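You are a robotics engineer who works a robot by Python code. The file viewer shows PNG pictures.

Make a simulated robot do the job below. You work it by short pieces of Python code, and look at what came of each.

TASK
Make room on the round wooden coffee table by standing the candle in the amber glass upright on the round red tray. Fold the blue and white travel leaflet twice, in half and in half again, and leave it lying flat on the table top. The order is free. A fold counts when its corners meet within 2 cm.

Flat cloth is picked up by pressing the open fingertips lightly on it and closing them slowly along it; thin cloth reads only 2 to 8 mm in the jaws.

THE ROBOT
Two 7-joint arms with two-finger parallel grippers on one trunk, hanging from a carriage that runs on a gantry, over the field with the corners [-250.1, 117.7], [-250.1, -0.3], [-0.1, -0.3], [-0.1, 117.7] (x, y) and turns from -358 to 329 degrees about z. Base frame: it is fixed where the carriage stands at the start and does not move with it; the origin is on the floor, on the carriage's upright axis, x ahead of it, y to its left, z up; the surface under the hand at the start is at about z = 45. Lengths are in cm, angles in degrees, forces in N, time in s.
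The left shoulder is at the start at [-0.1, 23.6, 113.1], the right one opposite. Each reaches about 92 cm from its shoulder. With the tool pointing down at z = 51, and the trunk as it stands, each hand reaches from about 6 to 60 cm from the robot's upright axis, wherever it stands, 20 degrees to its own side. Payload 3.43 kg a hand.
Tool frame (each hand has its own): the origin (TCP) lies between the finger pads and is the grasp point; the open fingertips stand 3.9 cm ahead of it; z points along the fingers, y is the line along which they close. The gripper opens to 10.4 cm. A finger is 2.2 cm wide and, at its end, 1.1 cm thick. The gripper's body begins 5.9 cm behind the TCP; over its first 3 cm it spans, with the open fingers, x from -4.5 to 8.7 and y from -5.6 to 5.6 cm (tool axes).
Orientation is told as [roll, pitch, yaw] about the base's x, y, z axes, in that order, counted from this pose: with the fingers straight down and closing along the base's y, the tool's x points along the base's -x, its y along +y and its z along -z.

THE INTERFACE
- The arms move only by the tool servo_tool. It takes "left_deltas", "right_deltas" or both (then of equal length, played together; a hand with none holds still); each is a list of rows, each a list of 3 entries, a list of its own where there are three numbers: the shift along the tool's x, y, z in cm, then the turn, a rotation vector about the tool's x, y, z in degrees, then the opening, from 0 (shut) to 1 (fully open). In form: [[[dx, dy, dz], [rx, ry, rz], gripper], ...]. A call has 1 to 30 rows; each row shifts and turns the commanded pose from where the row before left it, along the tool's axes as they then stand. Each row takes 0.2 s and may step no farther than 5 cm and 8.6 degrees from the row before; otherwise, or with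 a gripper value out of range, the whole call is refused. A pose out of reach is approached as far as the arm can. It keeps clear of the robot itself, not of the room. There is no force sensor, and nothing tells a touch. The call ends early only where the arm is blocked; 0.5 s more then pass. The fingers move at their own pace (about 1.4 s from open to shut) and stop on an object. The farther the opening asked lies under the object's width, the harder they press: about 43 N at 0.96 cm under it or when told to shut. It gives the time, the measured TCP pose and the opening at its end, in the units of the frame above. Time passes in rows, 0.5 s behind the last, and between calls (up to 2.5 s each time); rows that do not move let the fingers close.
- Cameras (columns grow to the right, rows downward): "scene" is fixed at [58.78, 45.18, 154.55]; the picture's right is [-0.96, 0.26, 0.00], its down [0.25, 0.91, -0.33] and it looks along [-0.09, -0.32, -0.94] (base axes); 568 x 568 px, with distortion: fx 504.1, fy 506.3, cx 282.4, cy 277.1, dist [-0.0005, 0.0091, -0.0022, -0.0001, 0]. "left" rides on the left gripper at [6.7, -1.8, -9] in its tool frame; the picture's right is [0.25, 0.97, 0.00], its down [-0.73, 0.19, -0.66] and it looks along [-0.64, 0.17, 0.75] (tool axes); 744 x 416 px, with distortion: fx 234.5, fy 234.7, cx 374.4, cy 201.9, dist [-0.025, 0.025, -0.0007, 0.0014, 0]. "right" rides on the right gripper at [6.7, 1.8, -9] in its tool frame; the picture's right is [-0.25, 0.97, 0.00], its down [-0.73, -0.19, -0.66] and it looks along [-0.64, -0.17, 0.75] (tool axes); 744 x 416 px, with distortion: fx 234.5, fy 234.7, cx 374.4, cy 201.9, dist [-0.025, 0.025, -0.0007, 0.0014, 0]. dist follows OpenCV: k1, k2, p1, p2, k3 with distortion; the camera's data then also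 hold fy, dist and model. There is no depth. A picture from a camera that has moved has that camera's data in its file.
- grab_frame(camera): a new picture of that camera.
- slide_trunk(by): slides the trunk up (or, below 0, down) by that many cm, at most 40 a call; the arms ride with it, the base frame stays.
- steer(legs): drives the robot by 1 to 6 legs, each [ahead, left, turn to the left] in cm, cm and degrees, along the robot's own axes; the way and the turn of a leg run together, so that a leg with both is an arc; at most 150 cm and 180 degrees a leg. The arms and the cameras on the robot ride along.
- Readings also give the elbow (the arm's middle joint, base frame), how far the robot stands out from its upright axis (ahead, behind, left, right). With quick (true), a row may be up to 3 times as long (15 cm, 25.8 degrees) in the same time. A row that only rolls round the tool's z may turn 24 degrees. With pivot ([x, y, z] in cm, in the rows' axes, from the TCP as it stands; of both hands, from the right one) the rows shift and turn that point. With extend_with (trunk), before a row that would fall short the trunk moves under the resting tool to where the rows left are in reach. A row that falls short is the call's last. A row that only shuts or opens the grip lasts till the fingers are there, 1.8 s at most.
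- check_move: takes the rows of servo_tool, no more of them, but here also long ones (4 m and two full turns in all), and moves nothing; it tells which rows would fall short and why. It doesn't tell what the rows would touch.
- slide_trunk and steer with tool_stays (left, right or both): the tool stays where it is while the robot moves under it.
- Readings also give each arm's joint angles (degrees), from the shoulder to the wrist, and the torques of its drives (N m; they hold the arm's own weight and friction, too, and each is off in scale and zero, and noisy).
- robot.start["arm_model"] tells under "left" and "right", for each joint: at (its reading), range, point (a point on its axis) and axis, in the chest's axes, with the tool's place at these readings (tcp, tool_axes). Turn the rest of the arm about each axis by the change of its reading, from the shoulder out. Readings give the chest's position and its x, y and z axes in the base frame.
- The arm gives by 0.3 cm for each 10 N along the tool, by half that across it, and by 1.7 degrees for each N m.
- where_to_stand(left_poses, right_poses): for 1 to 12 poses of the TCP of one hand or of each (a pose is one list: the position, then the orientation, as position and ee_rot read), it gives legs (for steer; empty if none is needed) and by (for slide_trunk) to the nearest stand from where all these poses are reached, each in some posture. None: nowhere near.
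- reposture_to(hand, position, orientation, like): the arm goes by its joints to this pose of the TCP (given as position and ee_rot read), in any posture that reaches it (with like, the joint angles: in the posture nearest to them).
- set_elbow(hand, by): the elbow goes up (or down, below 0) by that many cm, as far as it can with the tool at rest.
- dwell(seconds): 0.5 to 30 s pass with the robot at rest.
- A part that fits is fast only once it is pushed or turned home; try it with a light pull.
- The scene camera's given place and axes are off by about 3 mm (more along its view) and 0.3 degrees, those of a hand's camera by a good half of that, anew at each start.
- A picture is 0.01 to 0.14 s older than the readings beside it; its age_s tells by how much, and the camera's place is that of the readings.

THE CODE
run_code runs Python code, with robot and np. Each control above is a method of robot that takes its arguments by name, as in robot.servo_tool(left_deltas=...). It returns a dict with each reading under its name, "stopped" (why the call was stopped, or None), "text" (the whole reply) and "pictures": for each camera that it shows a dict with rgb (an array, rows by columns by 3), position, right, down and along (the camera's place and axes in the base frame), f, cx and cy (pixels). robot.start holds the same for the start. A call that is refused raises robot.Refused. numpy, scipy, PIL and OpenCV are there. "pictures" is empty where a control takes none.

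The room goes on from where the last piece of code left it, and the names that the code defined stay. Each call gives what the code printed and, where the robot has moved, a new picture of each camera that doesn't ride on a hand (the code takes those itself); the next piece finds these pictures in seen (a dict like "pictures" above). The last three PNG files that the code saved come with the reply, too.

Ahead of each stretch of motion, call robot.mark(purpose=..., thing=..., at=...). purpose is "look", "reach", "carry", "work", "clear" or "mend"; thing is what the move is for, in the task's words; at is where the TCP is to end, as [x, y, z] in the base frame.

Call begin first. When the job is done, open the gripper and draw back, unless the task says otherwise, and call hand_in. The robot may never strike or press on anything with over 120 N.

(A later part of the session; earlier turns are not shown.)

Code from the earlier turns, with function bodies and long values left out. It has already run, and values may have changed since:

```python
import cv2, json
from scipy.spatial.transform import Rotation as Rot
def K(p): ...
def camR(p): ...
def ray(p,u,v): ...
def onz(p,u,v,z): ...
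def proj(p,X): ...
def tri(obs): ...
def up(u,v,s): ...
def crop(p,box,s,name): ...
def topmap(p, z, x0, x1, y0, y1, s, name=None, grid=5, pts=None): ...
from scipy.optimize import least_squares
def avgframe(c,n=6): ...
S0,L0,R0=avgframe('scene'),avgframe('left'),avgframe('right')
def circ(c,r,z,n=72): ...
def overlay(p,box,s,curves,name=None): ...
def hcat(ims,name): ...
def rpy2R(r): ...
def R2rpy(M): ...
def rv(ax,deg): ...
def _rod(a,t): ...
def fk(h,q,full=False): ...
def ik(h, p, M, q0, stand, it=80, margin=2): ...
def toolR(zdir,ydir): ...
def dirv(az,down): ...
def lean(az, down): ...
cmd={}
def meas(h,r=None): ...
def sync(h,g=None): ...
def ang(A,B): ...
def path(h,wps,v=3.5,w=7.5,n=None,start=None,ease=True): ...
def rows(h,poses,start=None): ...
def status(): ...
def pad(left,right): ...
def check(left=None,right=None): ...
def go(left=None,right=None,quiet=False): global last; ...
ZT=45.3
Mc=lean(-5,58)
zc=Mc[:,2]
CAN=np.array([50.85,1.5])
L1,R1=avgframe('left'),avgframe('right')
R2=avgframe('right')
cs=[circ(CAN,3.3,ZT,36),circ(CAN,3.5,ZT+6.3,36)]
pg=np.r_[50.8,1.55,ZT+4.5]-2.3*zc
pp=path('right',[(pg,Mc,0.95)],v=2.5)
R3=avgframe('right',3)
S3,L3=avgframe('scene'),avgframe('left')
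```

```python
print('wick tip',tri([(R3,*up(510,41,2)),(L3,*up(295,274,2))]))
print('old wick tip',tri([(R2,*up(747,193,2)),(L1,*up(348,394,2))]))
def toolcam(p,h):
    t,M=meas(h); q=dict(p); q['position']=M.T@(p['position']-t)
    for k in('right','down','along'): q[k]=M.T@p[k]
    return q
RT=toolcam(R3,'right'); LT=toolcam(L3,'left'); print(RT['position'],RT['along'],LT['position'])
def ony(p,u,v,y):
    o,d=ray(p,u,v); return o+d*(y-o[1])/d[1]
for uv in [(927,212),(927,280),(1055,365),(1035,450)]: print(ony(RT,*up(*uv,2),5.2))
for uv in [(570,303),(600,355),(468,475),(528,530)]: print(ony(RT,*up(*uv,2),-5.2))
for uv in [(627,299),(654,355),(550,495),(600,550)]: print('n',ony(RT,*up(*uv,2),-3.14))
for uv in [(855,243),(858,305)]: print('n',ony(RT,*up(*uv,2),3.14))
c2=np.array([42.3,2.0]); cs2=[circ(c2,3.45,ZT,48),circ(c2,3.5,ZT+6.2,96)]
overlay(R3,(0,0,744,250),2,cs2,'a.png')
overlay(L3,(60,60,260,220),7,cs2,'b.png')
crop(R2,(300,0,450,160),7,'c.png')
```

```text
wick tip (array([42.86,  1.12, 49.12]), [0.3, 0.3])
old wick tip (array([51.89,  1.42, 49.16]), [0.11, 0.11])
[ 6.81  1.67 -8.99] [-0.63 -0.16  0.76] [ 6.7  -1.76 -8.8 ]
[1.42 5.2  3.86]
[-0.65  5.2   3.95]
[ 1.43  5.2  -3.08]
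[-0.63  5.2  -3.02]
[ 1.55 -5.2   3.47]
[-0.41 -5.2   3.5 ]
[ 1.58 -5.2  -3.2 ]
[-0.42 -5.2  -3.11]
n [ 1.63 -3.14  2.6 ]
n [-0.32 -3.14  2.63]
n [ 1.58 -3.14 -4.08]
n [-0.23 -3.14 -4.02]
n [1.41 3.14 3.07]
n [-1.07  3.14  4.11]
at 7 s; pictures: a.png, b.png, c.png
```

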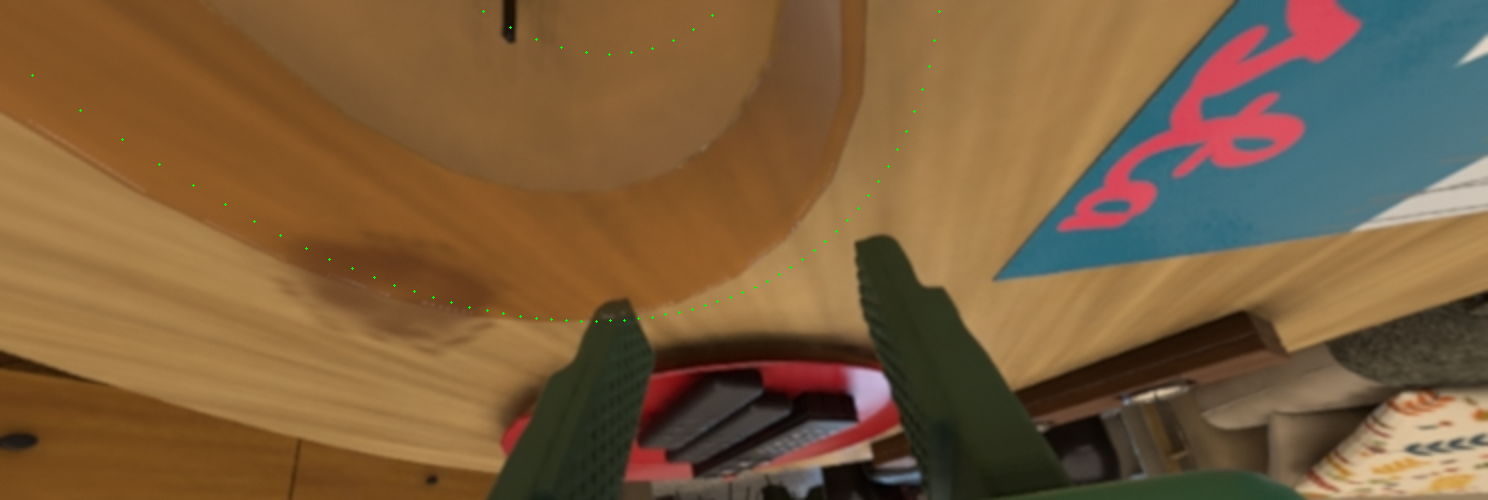

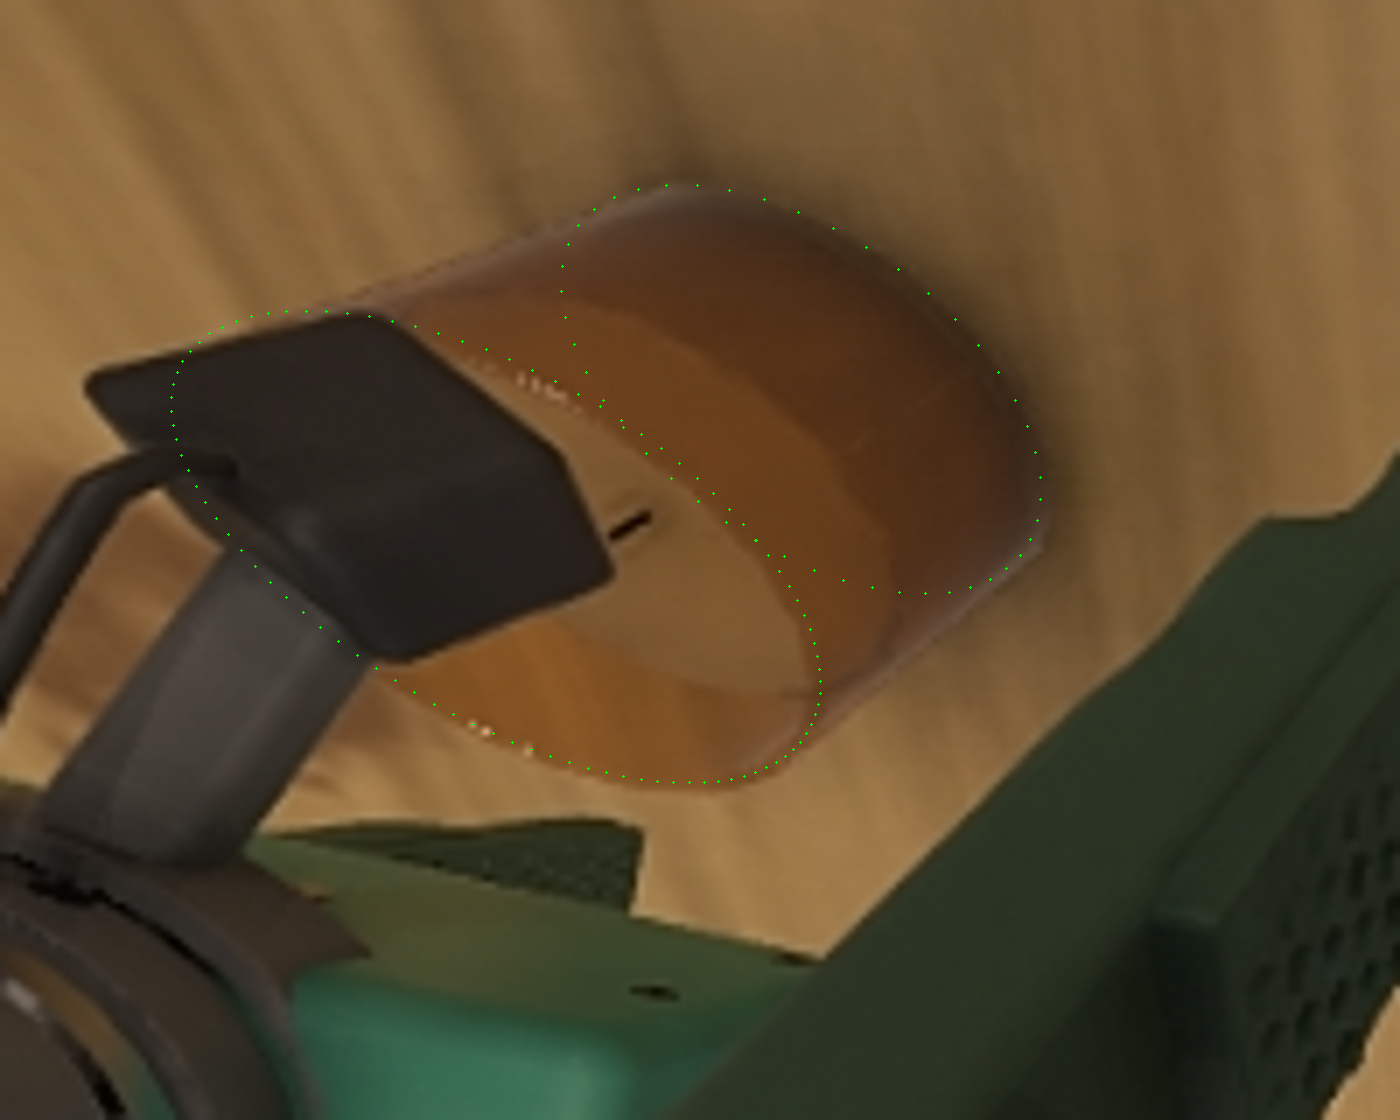

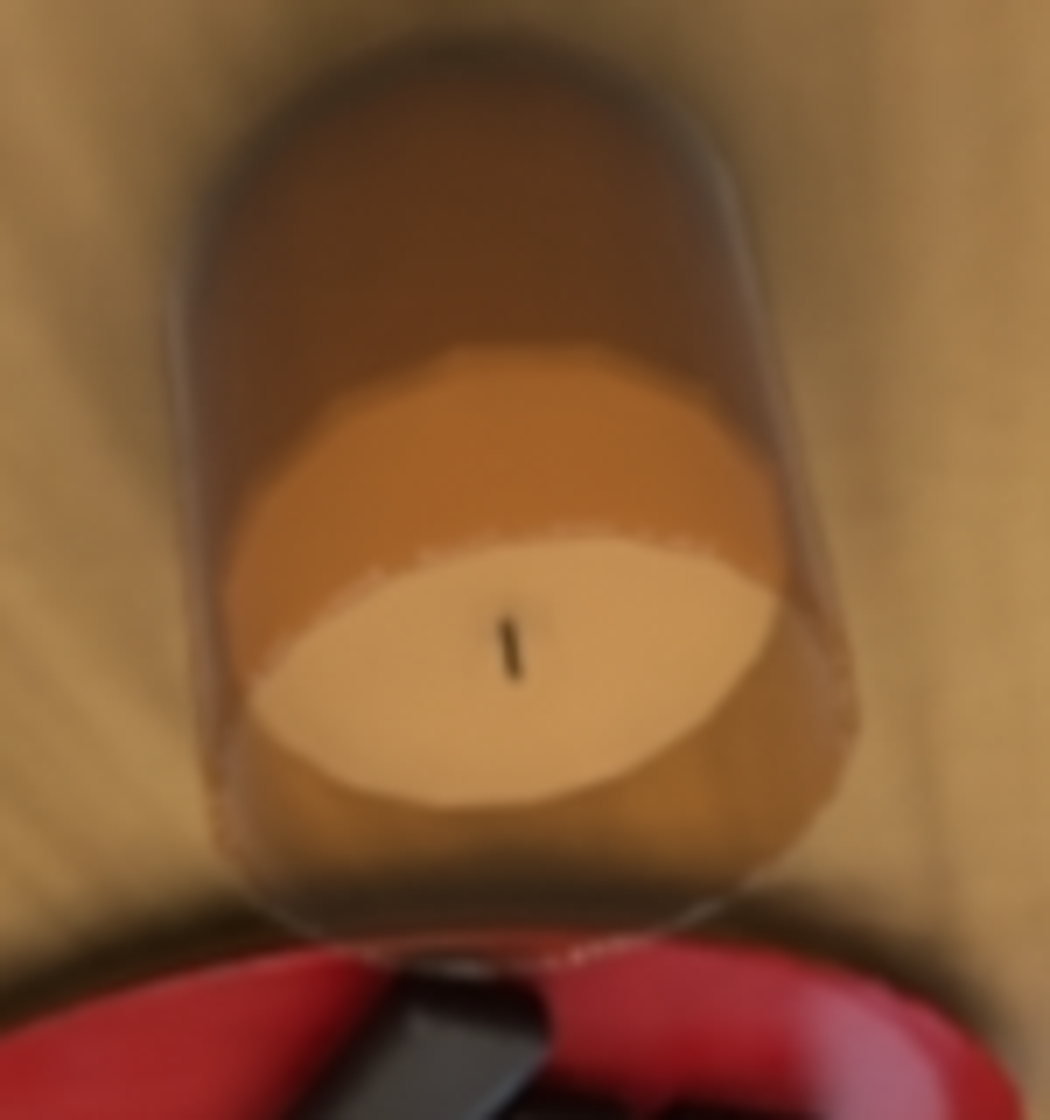

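```python
def fitc(pts,r=None):
    pts=np.array(pts)[:,:2]
    f=(lambda x:np.hypot(*(pts-x[:2]).T)-x[2]) if r is None else (lambda x:np.hypot(*(pts-x[:2]).T)-r)
    s=least_squares(f,np.r_[pts.mean(0),3.5] if r is None else pts.mean(0)); return s.x,np.abs(s.fun).max()
rim=[(0,113),(150,195),(300,262),(440,307),(560,321),(680,302),(790,235),(835,175),(862,100),(866,0)]
for hh in(5.8,6.0,6.2,6.4): print(hh,fitc([onz(R3,*up(*q,2),ZT+hh) for q in rim]))
CAN=np.array([42.6,1.35])
Mc=lean(-5,46); zc=Mc[:,2]
pg=np.r_[CAN,ZT+4.3]-1.7*zc
robot.mark(purpose='mend',thing='candle in the amber glass',at=pg.round(1).tolist())
p0,M0,_=cmd['right']
pp=[[p0,M0,1.0]]+path('right',[(pg,Mc,1.0)],v=2.5,start=[p0,M0,1.0])
go(right=pp)
R4,S4,L4=avgframe('right',3),avgframe('scene',3),avgframe('left',3)
cs=[circ(CAN,3.45,ZT,48),circ(CAN,3.5,ZT+6.2,48)]
overlay(R4,(0,0,744,416),2,cs,'a.png')
hcat([overlay(S4,(250,190,350,290),7,cs),overlay(L4,(90,70,230,190),6,cs)],'b.png')
```

```text
5.8 (array([42.35,  1.26,  3.76]), np.float64(0.05940144685648896))
6.0 (array([42.21,  1.39,  3.59]), np.float64(0.05671359840021317))
6.2 (array([42.07,  1.53,  3.42]), np.float64(0.05402575009487487))
6.4 (array([41.93,  1.67,  3.25]), np.float64(0.05133790188595011))
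left pos [32.53 24.02 64.14] err [0.04 0.01 0.06] rot err [0.  0.1 0. ] open 10.4 q [0.5, -51.1, 69.8, 93.0, 58.4, -145.8, 57.9] tau [-0.3, 4.85, 13.77, 9.92, -0.16, 0.11, 0.02]
right pos [41.36  1.36 50.65] err [-0.06 -0.09 -0.17] rot err [ 0.29 -0.03 -0.02] open 10.38 q [-44.7, -30.3, 45.2, 74.0, -16.1, -73.5, 80.0] tau [-0.14, 7.37, 17.54, 13.08, -0.77, 0.13, 0.08]
t 9.6 chest [-0.02, 0.07, 99.24] stopped None
at 10 s; pictures: scene, a.png, b.png
```

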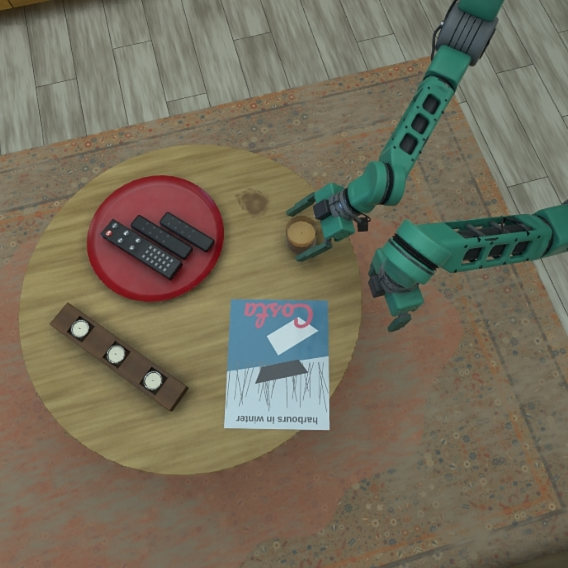

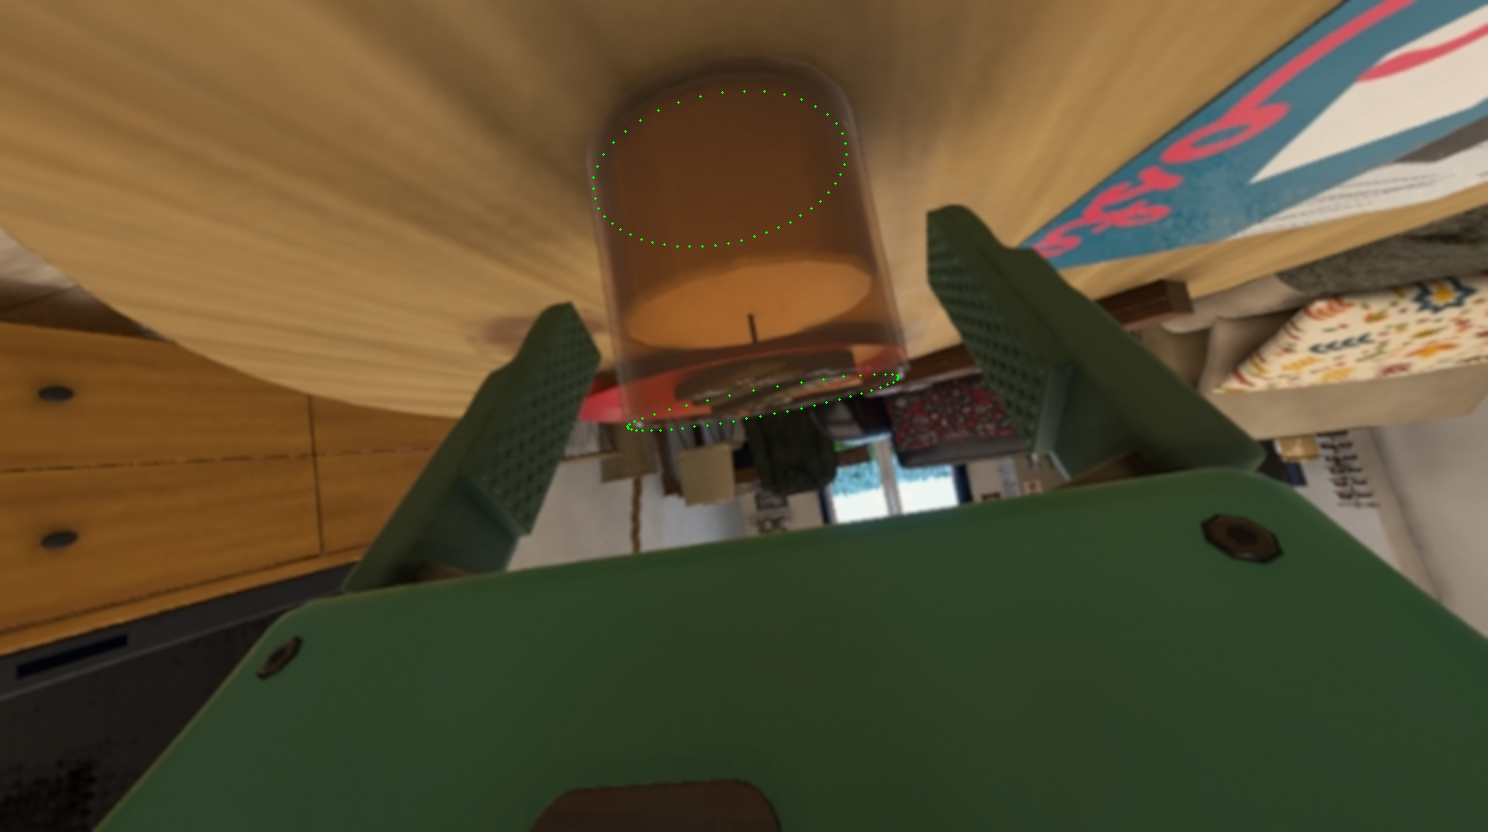

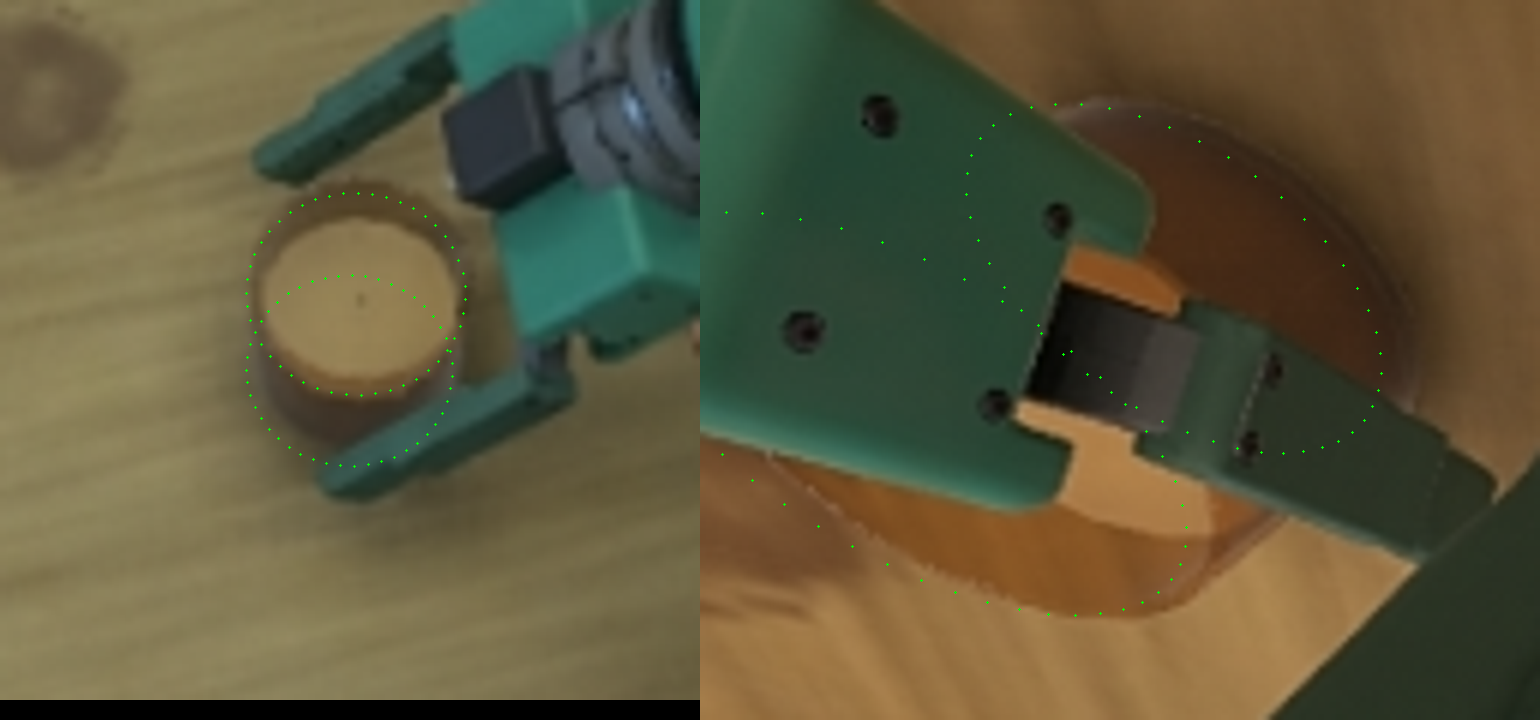

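```python
robot.mark(purpose='mend',thing='candle in the amber glass',at=pg.round(1).tolist())
go(right=[[pg,Mc,g/10.4] for g in (7.6,7.2,6.85,6.5)])
R5=avgframe('right',3)
overlay(R5,(0,0,744,416),2,cs,'a.png')
```

```text
left pos [32.52 24.01 64.14] err [0.03 0.   0.06] rot err [0.  0.1 0. ] open 10.4 q [0.5, -51.1, 69.8, 93.0, 58.4, -145.8, 57.9] tau [-0.45, 5.04, 14.14, 9.41, -0.11, 0.03, 0.01]
right pos [41.2   1.46 50.75] err [-0.22  0.01 -0.07] rot err [ 0.12 -0.21 -0.26] open 7.12 q [-44.8, -30.3, 45.2, 74.1, -16.3, -73.5, 80.2] tau [0.41, 6.95, 17.47, 13.67, -0.91, -0.06, -0.04]
t 11.5 chest [-0.03, 0.06, 99.25] stopped None
at 12 s; pictures: scene, a.png
```

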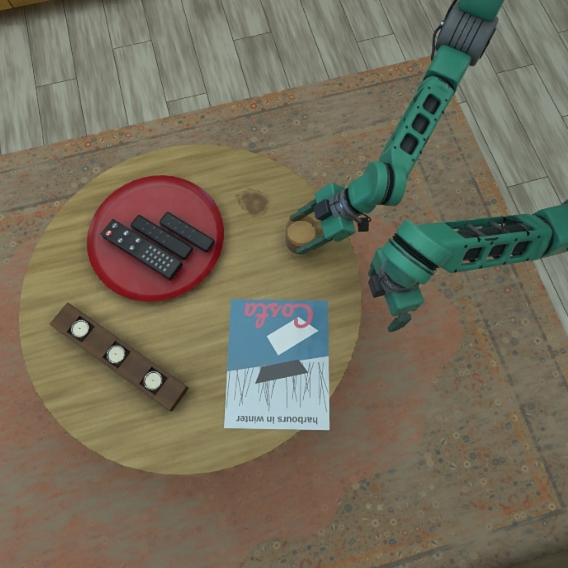

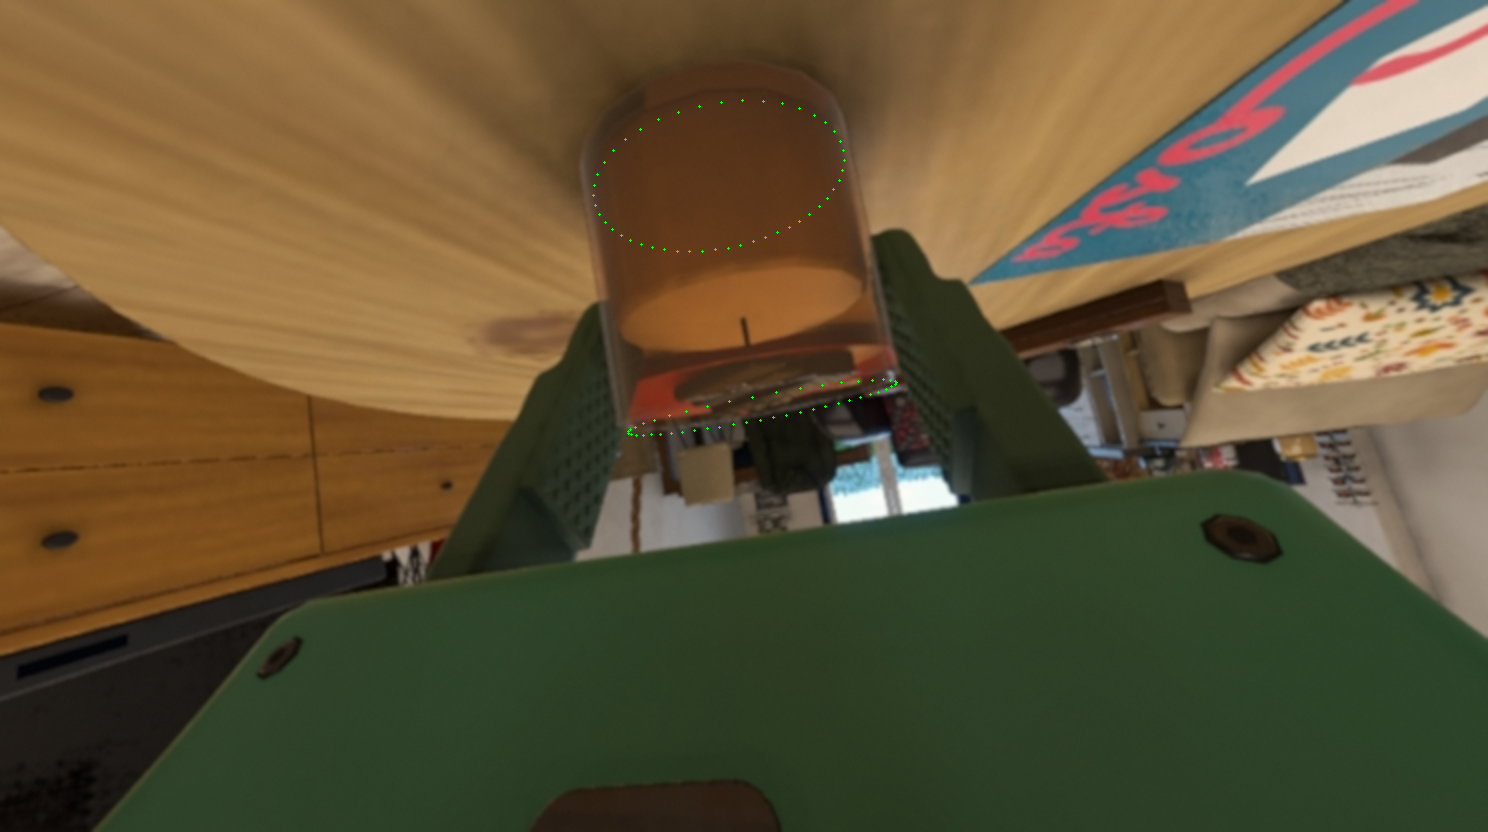

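```python
G=6.5/10.4
pt=np.array([73.0,-17.6,pg[2]])
robot.mark(purpose='carry',thing='candle in the amber glass',at=(pt+[0,0,0.3]).round(1).tolist())
pp=path('right',[(pg+[2,-1.5,4.5],Mc,G),(np.r_[57,-11,pg[2]+6.5],Mc,G),(pt+[-1.5,0,5.5],Mc,G),(pt+[0,0,3.0],Mc,G)],v=3.5)
check(right=pp+[[pt,Mc,G]])
go(right=pp)
R6,S6=avgframe('right',3),avgframe('scene',3)
c=np.array([74,-17.7]); cs=[circ(c,3.55,45.0+3,48),circ(c,3.55,45+3+6.4,48),circ(c,3.55,45.3,24)]
overlay(R6,(0,0,744,416),2,cs,'a.png')
overlay(S6,(70,130,270,320),6,cs,'b.png')
```

```text
every row is in reach
left pos [32.51 23.98 64.13] err [ 0.02 -0.03  0.05] rot err [0.  0.1 0. ] open 10.4 q [0.5, -51.1, 69.8, 93.0, 58.3, -145.8, 57.9] tau [-0.17, 5.28, 14.3, 9.1, -0.03, 0.03, 0.04]
right pos [ 72.92 -17.62  53.57] err [-0.08 -0.02 -0.25] rot err [-0.13  0.11 -0.04] open 7.12 q [-7.1, 24.7, 26.2, 32.0, -1.0, -47.1, 31.2] tau [0.14, 18.62, 24.05, 14.94, -0.26, 1.04, 0.09]
t 15.1 chest [-0.04, 0.05, 99.25] stopped None
at 15 s; pictures: scene, a.png, b.png
```

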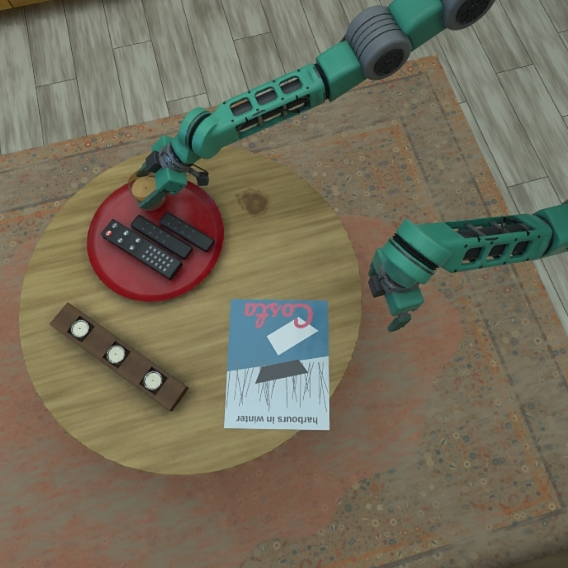

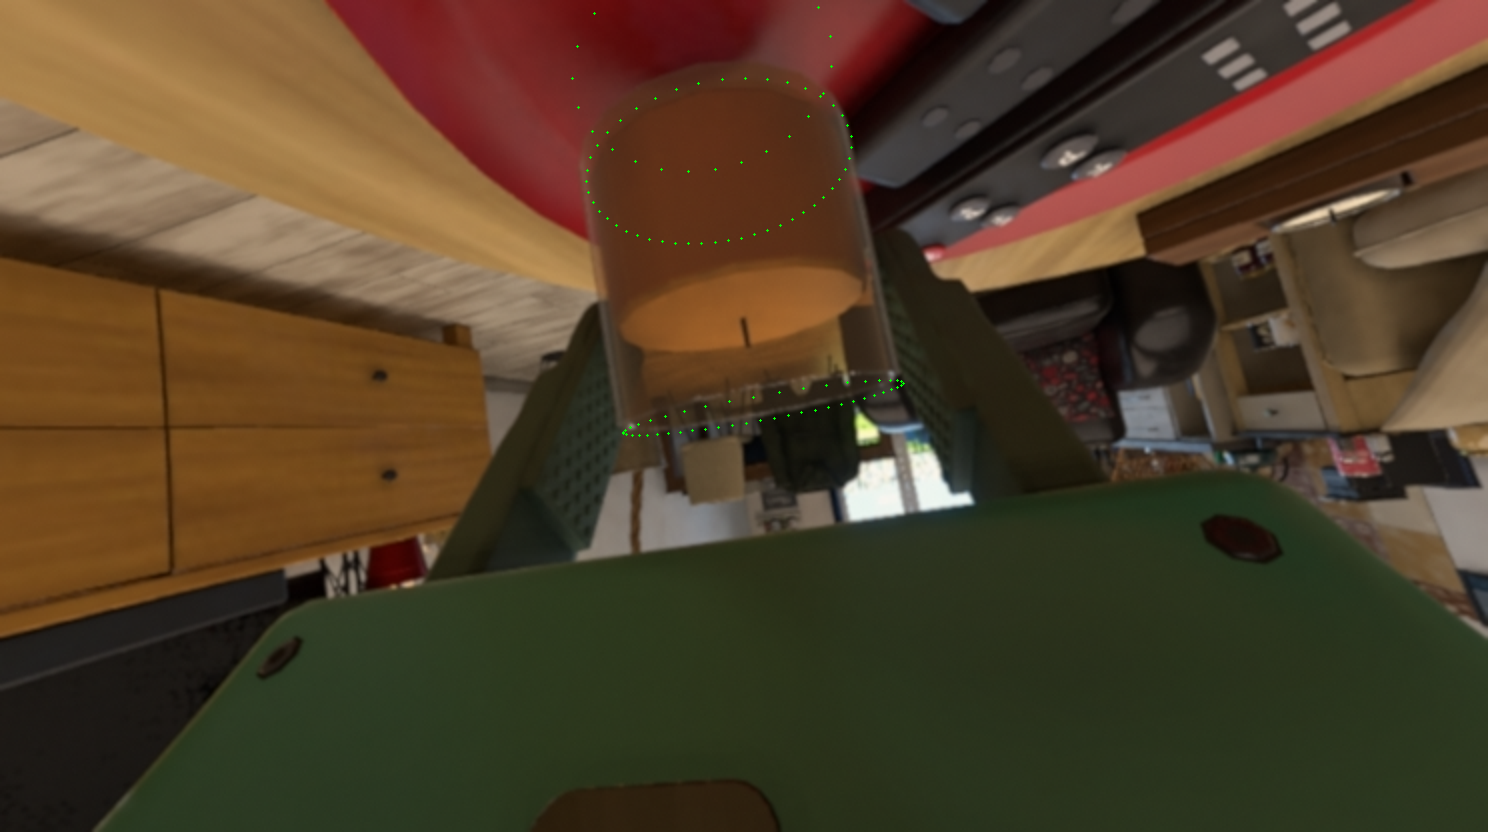

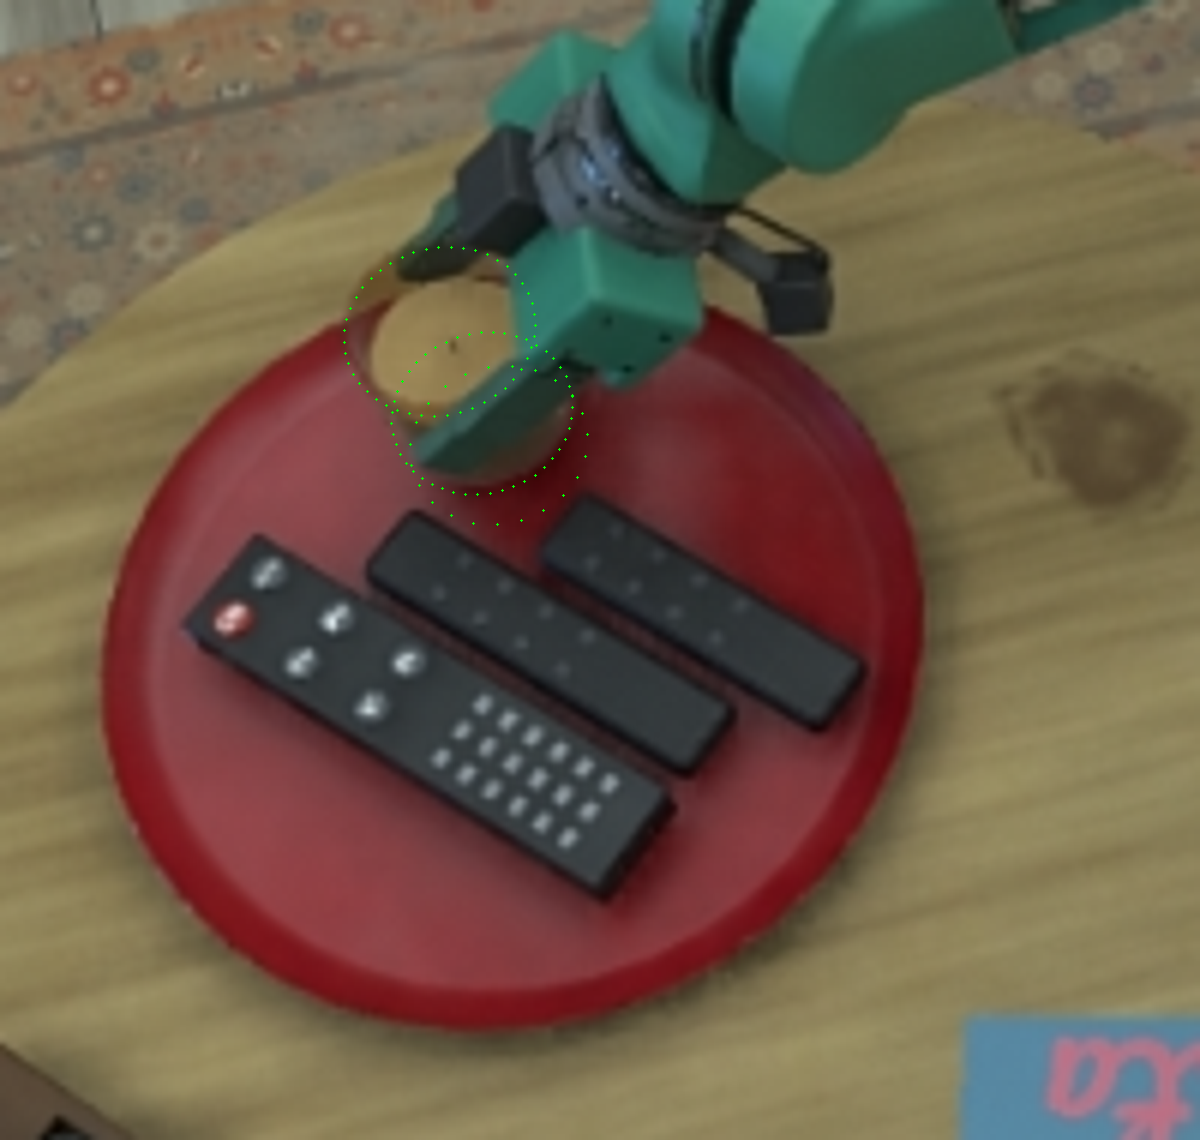

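```python
pp=path('right',[(pt+[0,0,0.35],Mc,G)],n=5)
go(right=pp)
R7=avgframe('right',3)
overlay(R7,(0,0,744,416),2,[],'a.png')
```

```text
left pos [32.52 23.99 64.14] err [ 0.03 -0.02  0.06] rot err [0.  0.1 0. ] open 10.4 q [0.5, -51.1, 69.8, 93.0, 58.4, -145.8, 57.9] tau [-0.22, 5.37, 14.11, 9.32, -0.08, 0.11, -0.03]
right pos [ 72.95 -17.64  51.29] err [-0.05 -0.04  0.12] rot err [-0.08 -0.09 -0.17] open 7.12 q [-7.1, 27.4, 22.3, 29.4, -3.2, -42.5, 31.3] tau [0.06, 17.14, 21.29, 12.79, -0.14, 0.58, -0.06]
t 16.6 chest [-0.04, 0.05, 99.25] stopped None
at 17 s; pictures: scene, a.png
```

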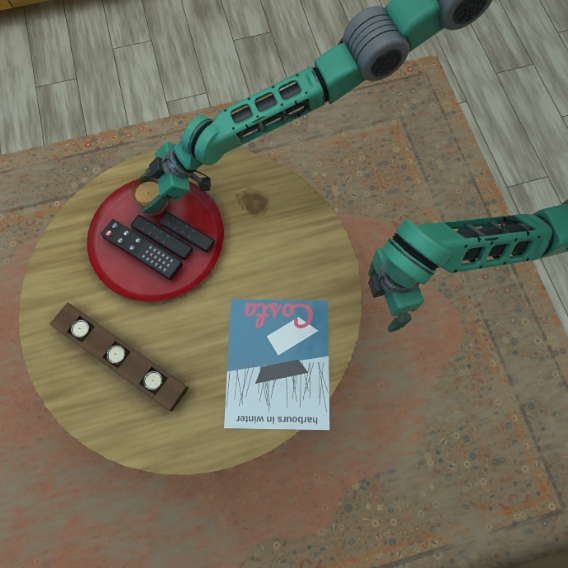

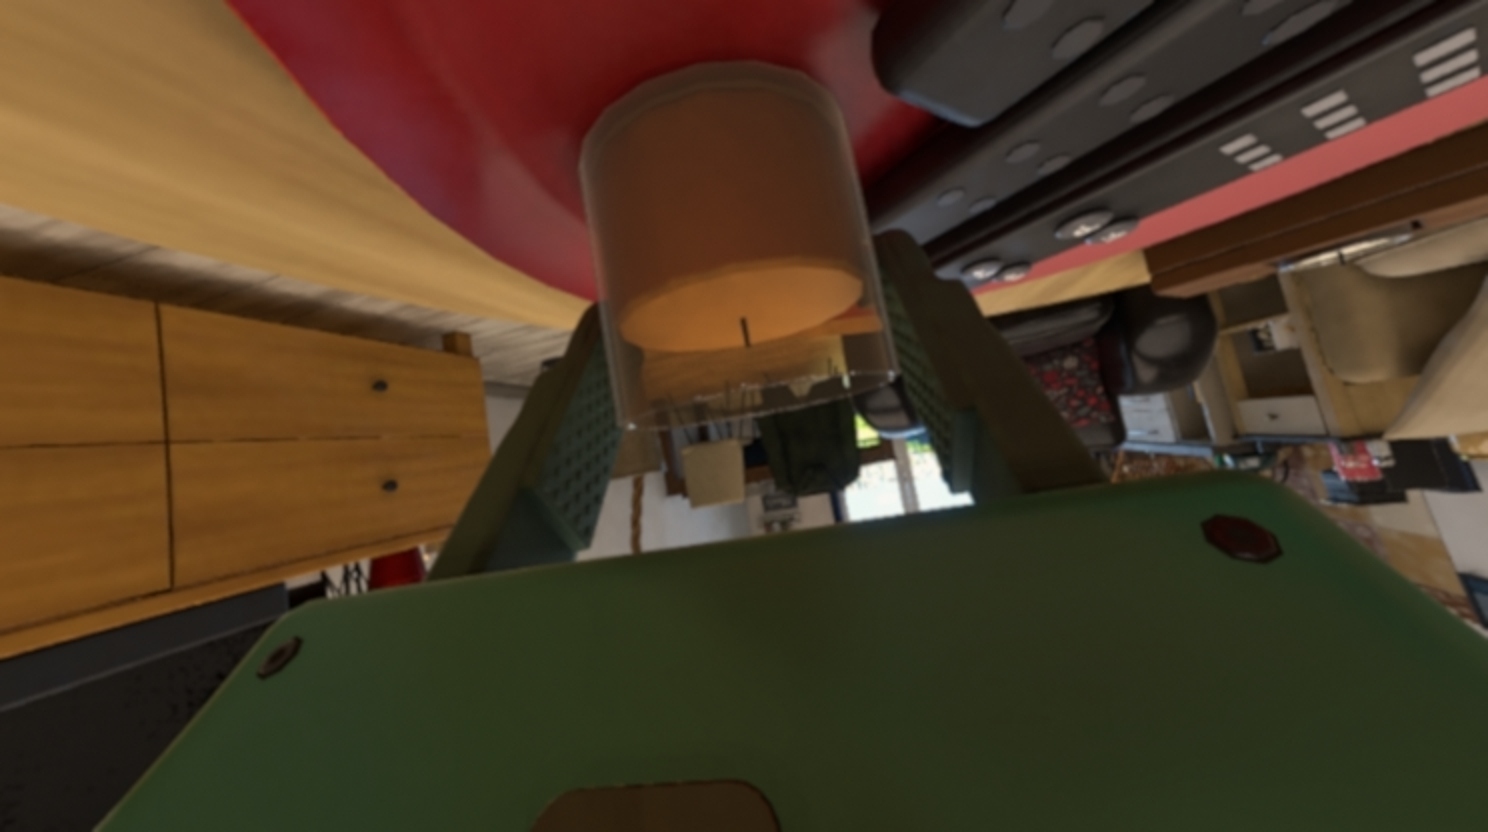

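```python
pics={'S0':(S0,'s'),'L0':(L0,'l'),'R0':(R0,'r'),'L1':(L1,'l'),'R1':(R1,'r'),'R2':(R2,'r'),'R3':(R3,'r'),'R5':(R5,'r'),'L3':(L3,'l')}
x0,x1,y0,y1,sc=28,75,-20,48,10; z0=45.1
def gmap(p):
    a=np.array(topmap(p,z0,x0,x1,y0,y1,sc,grid=0)).astype(np.float32); a=np.log(a+20)
    return cv2.GaussianBlur(a,(0,0),1.8)-cv2.GaussianBlur(a,(0,0),10)
maps={k:gmap(v[0]) for k,v in pics.items()}
feats=[(47.9,19.2),(44.7,23.2),(54.5,26),(55.8,21.4),(40.6,17.4),(61.4,11.4),(69.2,37.8),(48.4,43.8),(44.2,29.2),(65.8,26.6),(50,30.3),(59.5,29.5),(46.5,17.5),(50,17),(53,15.5),(56.5,17.5),(57.8,14.5),(52,40.3),(58,38.8),(64,37),(50,-10.5)]
obs=[];hw=22;sr=14
for j,(fx,fy) in enumerate(feats):
    cx,cy=int(round((fx-x0)*sc)),int(round((y1-fy)*sc)); w=hw if j<20 else 40
    T=maps['L0'][cy-w:cy+w+1,cx-w:cx+w+1]
    for k in pics:
        if k=='L3':continue
        Wn=maps[k][max(cy-w-sr,0):cy+w+sr+1,cx-w-sr:cx+w+sr+1]
        r=cv2.matchTemplate(Wn,T,cv2.TM_CCOEFF_NORMED); _,mx,_,(a,b)=cv2.minMaxLoc(r)
        if mx<0.8 or a in(0,2*sr) or b in(0,2*sr): continue
        da=.5*(r[b,a-1]-r[b,a+1])/(r[b,a-1]-2*r[b,a]+r[b,a+1]); db=.5*(r[b-1,a]-r[b+1,a])/(r[b-1,a]-2*r[b,a]+r[b+1,a])
        X=[x0+(cx+a+da-sr+.5)/sc,y1-(cy+b+db-sr+.5)/sc,z0]; obs.append((j,k,proj(pics[k][0],X)[0],mx))
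from collections import Counter
print(Counter(o[1] for o in obs))
def corr(p,d):
    q=dict(p); Rm=camR(p); q['position']=p['position']+Rm@d[:3]; N=Rm@Rot.from_rotvec(np.radians(d[3:])).as_matrix()
    q['right'],q['down'],q['along']=N.T; return q
names=list(pics)
def unpack(x):
    z=x[0]; m={'s':x[1:7],'l':x[7:13],'r':x[13:19]}; per=x[19:19+6*len(names)].reshape(-1,6); F=x[19+6*len(names):].reshape(-1,2); return z,m,per,F
def res(x):
    z,m,per,F=unpack(x); cams={k:corr(pics[k][0],m[pics[k][1]]+per[i]) for i,k in enumerate(names)}
    r=[(proj(cams[k],[*F[j],z])[0]-uv)/0.4 for j,k,uv,_ in obs]
    return np.r_[np.concatenate(r),m['s']/[.3,.3,.6,.3,.3,.3],m['l']/.18,m['r']/.18,per.ravel()/.06]
s=least_squares(res,np.r_[45.1,np.zeros(18+6*len(names)),np.ravel(feats)],loss='soft_l1')
z,MNT,per,F=unpack(s.x); cov=np.linalg.pinv(s.jac.T@s.jac)
print(z,np.sqrt(cov[0,0]),MNT,np.sqrt(np.mean(s.fun[:2*len(obs)]**2)))
```

```text
Counter({'L0': 21, 'S0': 19, 'L1': 18, 'R0': 14, 'R1': 10, 'R5': 6, 'R2': 3, 'R3': 2})
44.998925913485486 0.13369640224709117 {'s': array([-0.  ,  0.13, -0.4 , -0.23, -0.01,  0.21]), 'l': array([-0.06, -0.05, -0.31,  0.05, -0.18,  0.04]), 'r': array([ 0.06,  0.06,  0.14, -0.07, -0.04,  0.03])} 0.37040014155235895
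at 17 s; pictures: none, as the robot has not moved
```

```python
ZT=45.0
def snap(c,n=3): return corr(avgframe(c,n),MNT[c[0]])
Sc,Lc,L1c,Rc=corr(S0,MNT['s']),corr(L0,MNT['l']),corr(L1,MNT['l']),corr(R0,MNT['r'])
for nm,s_,l_ in [('A',(819,751),(653,202)),('B',(578,747),(576,375)),('C',(560,1070),(780,461)),('D',(824,1075),(893,341))]:
    print(nm,onz(Sc,*up(*s_,2.5),ZT),onz(Lc,*up(*l_,2),ZT),tri([(Sc,*up(*s_,2.5)),(Lc,*up(*l_,2))]))
rimp=[(47,790),(483,361),(903,740),(460,1187),(750,1076),(826,981),(181,1089),(148,527),(800,484)]
print(fitc([onz(Sc,*up(*q,2.5),ZT) for q in rimp]))
TC=np.array([69.85,6.85]);TR=38.7
rimc=circ(TC,TR,ZT,240)
a=topmap(Sc,ZT,26,72,-2,48,16,pts=rimc);b=topmap(Lc,ZT,26,72,-2,48,16,pts=rimc);hcat([a,b],'a.png')
overlay(L1c,(150,0,500,300),4,[rimc,circ(TC,TR,ZT-2,240)],'b.png')
```

```text
A [40.57 17.11 45.  ] [40.58 17.41 45.  ] (array([40.57, 17.29, 45.17]), [0.14, 0.14])
B [61.56 10.87 45.  ] [61.73 11.18 45.  ] (array([61.54, 11.11, 45.27]), [0.14, 0.14])
C [69.65 37.78 45.  ] [69.72 37.81 45.  ] (array([69.64, 37.78, 45.07]), [0.0, 0.0])
D [48.46 44.08 45.  ] [48.53 43.96 45.  ] (array([48.51, 44.03, 44.97]), [0.07, 0.07])
(array([69.97,  6.73, 38.81]), np.float64(0.3909146367468139))
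at 17 s; pictures: a.png, b.png
```

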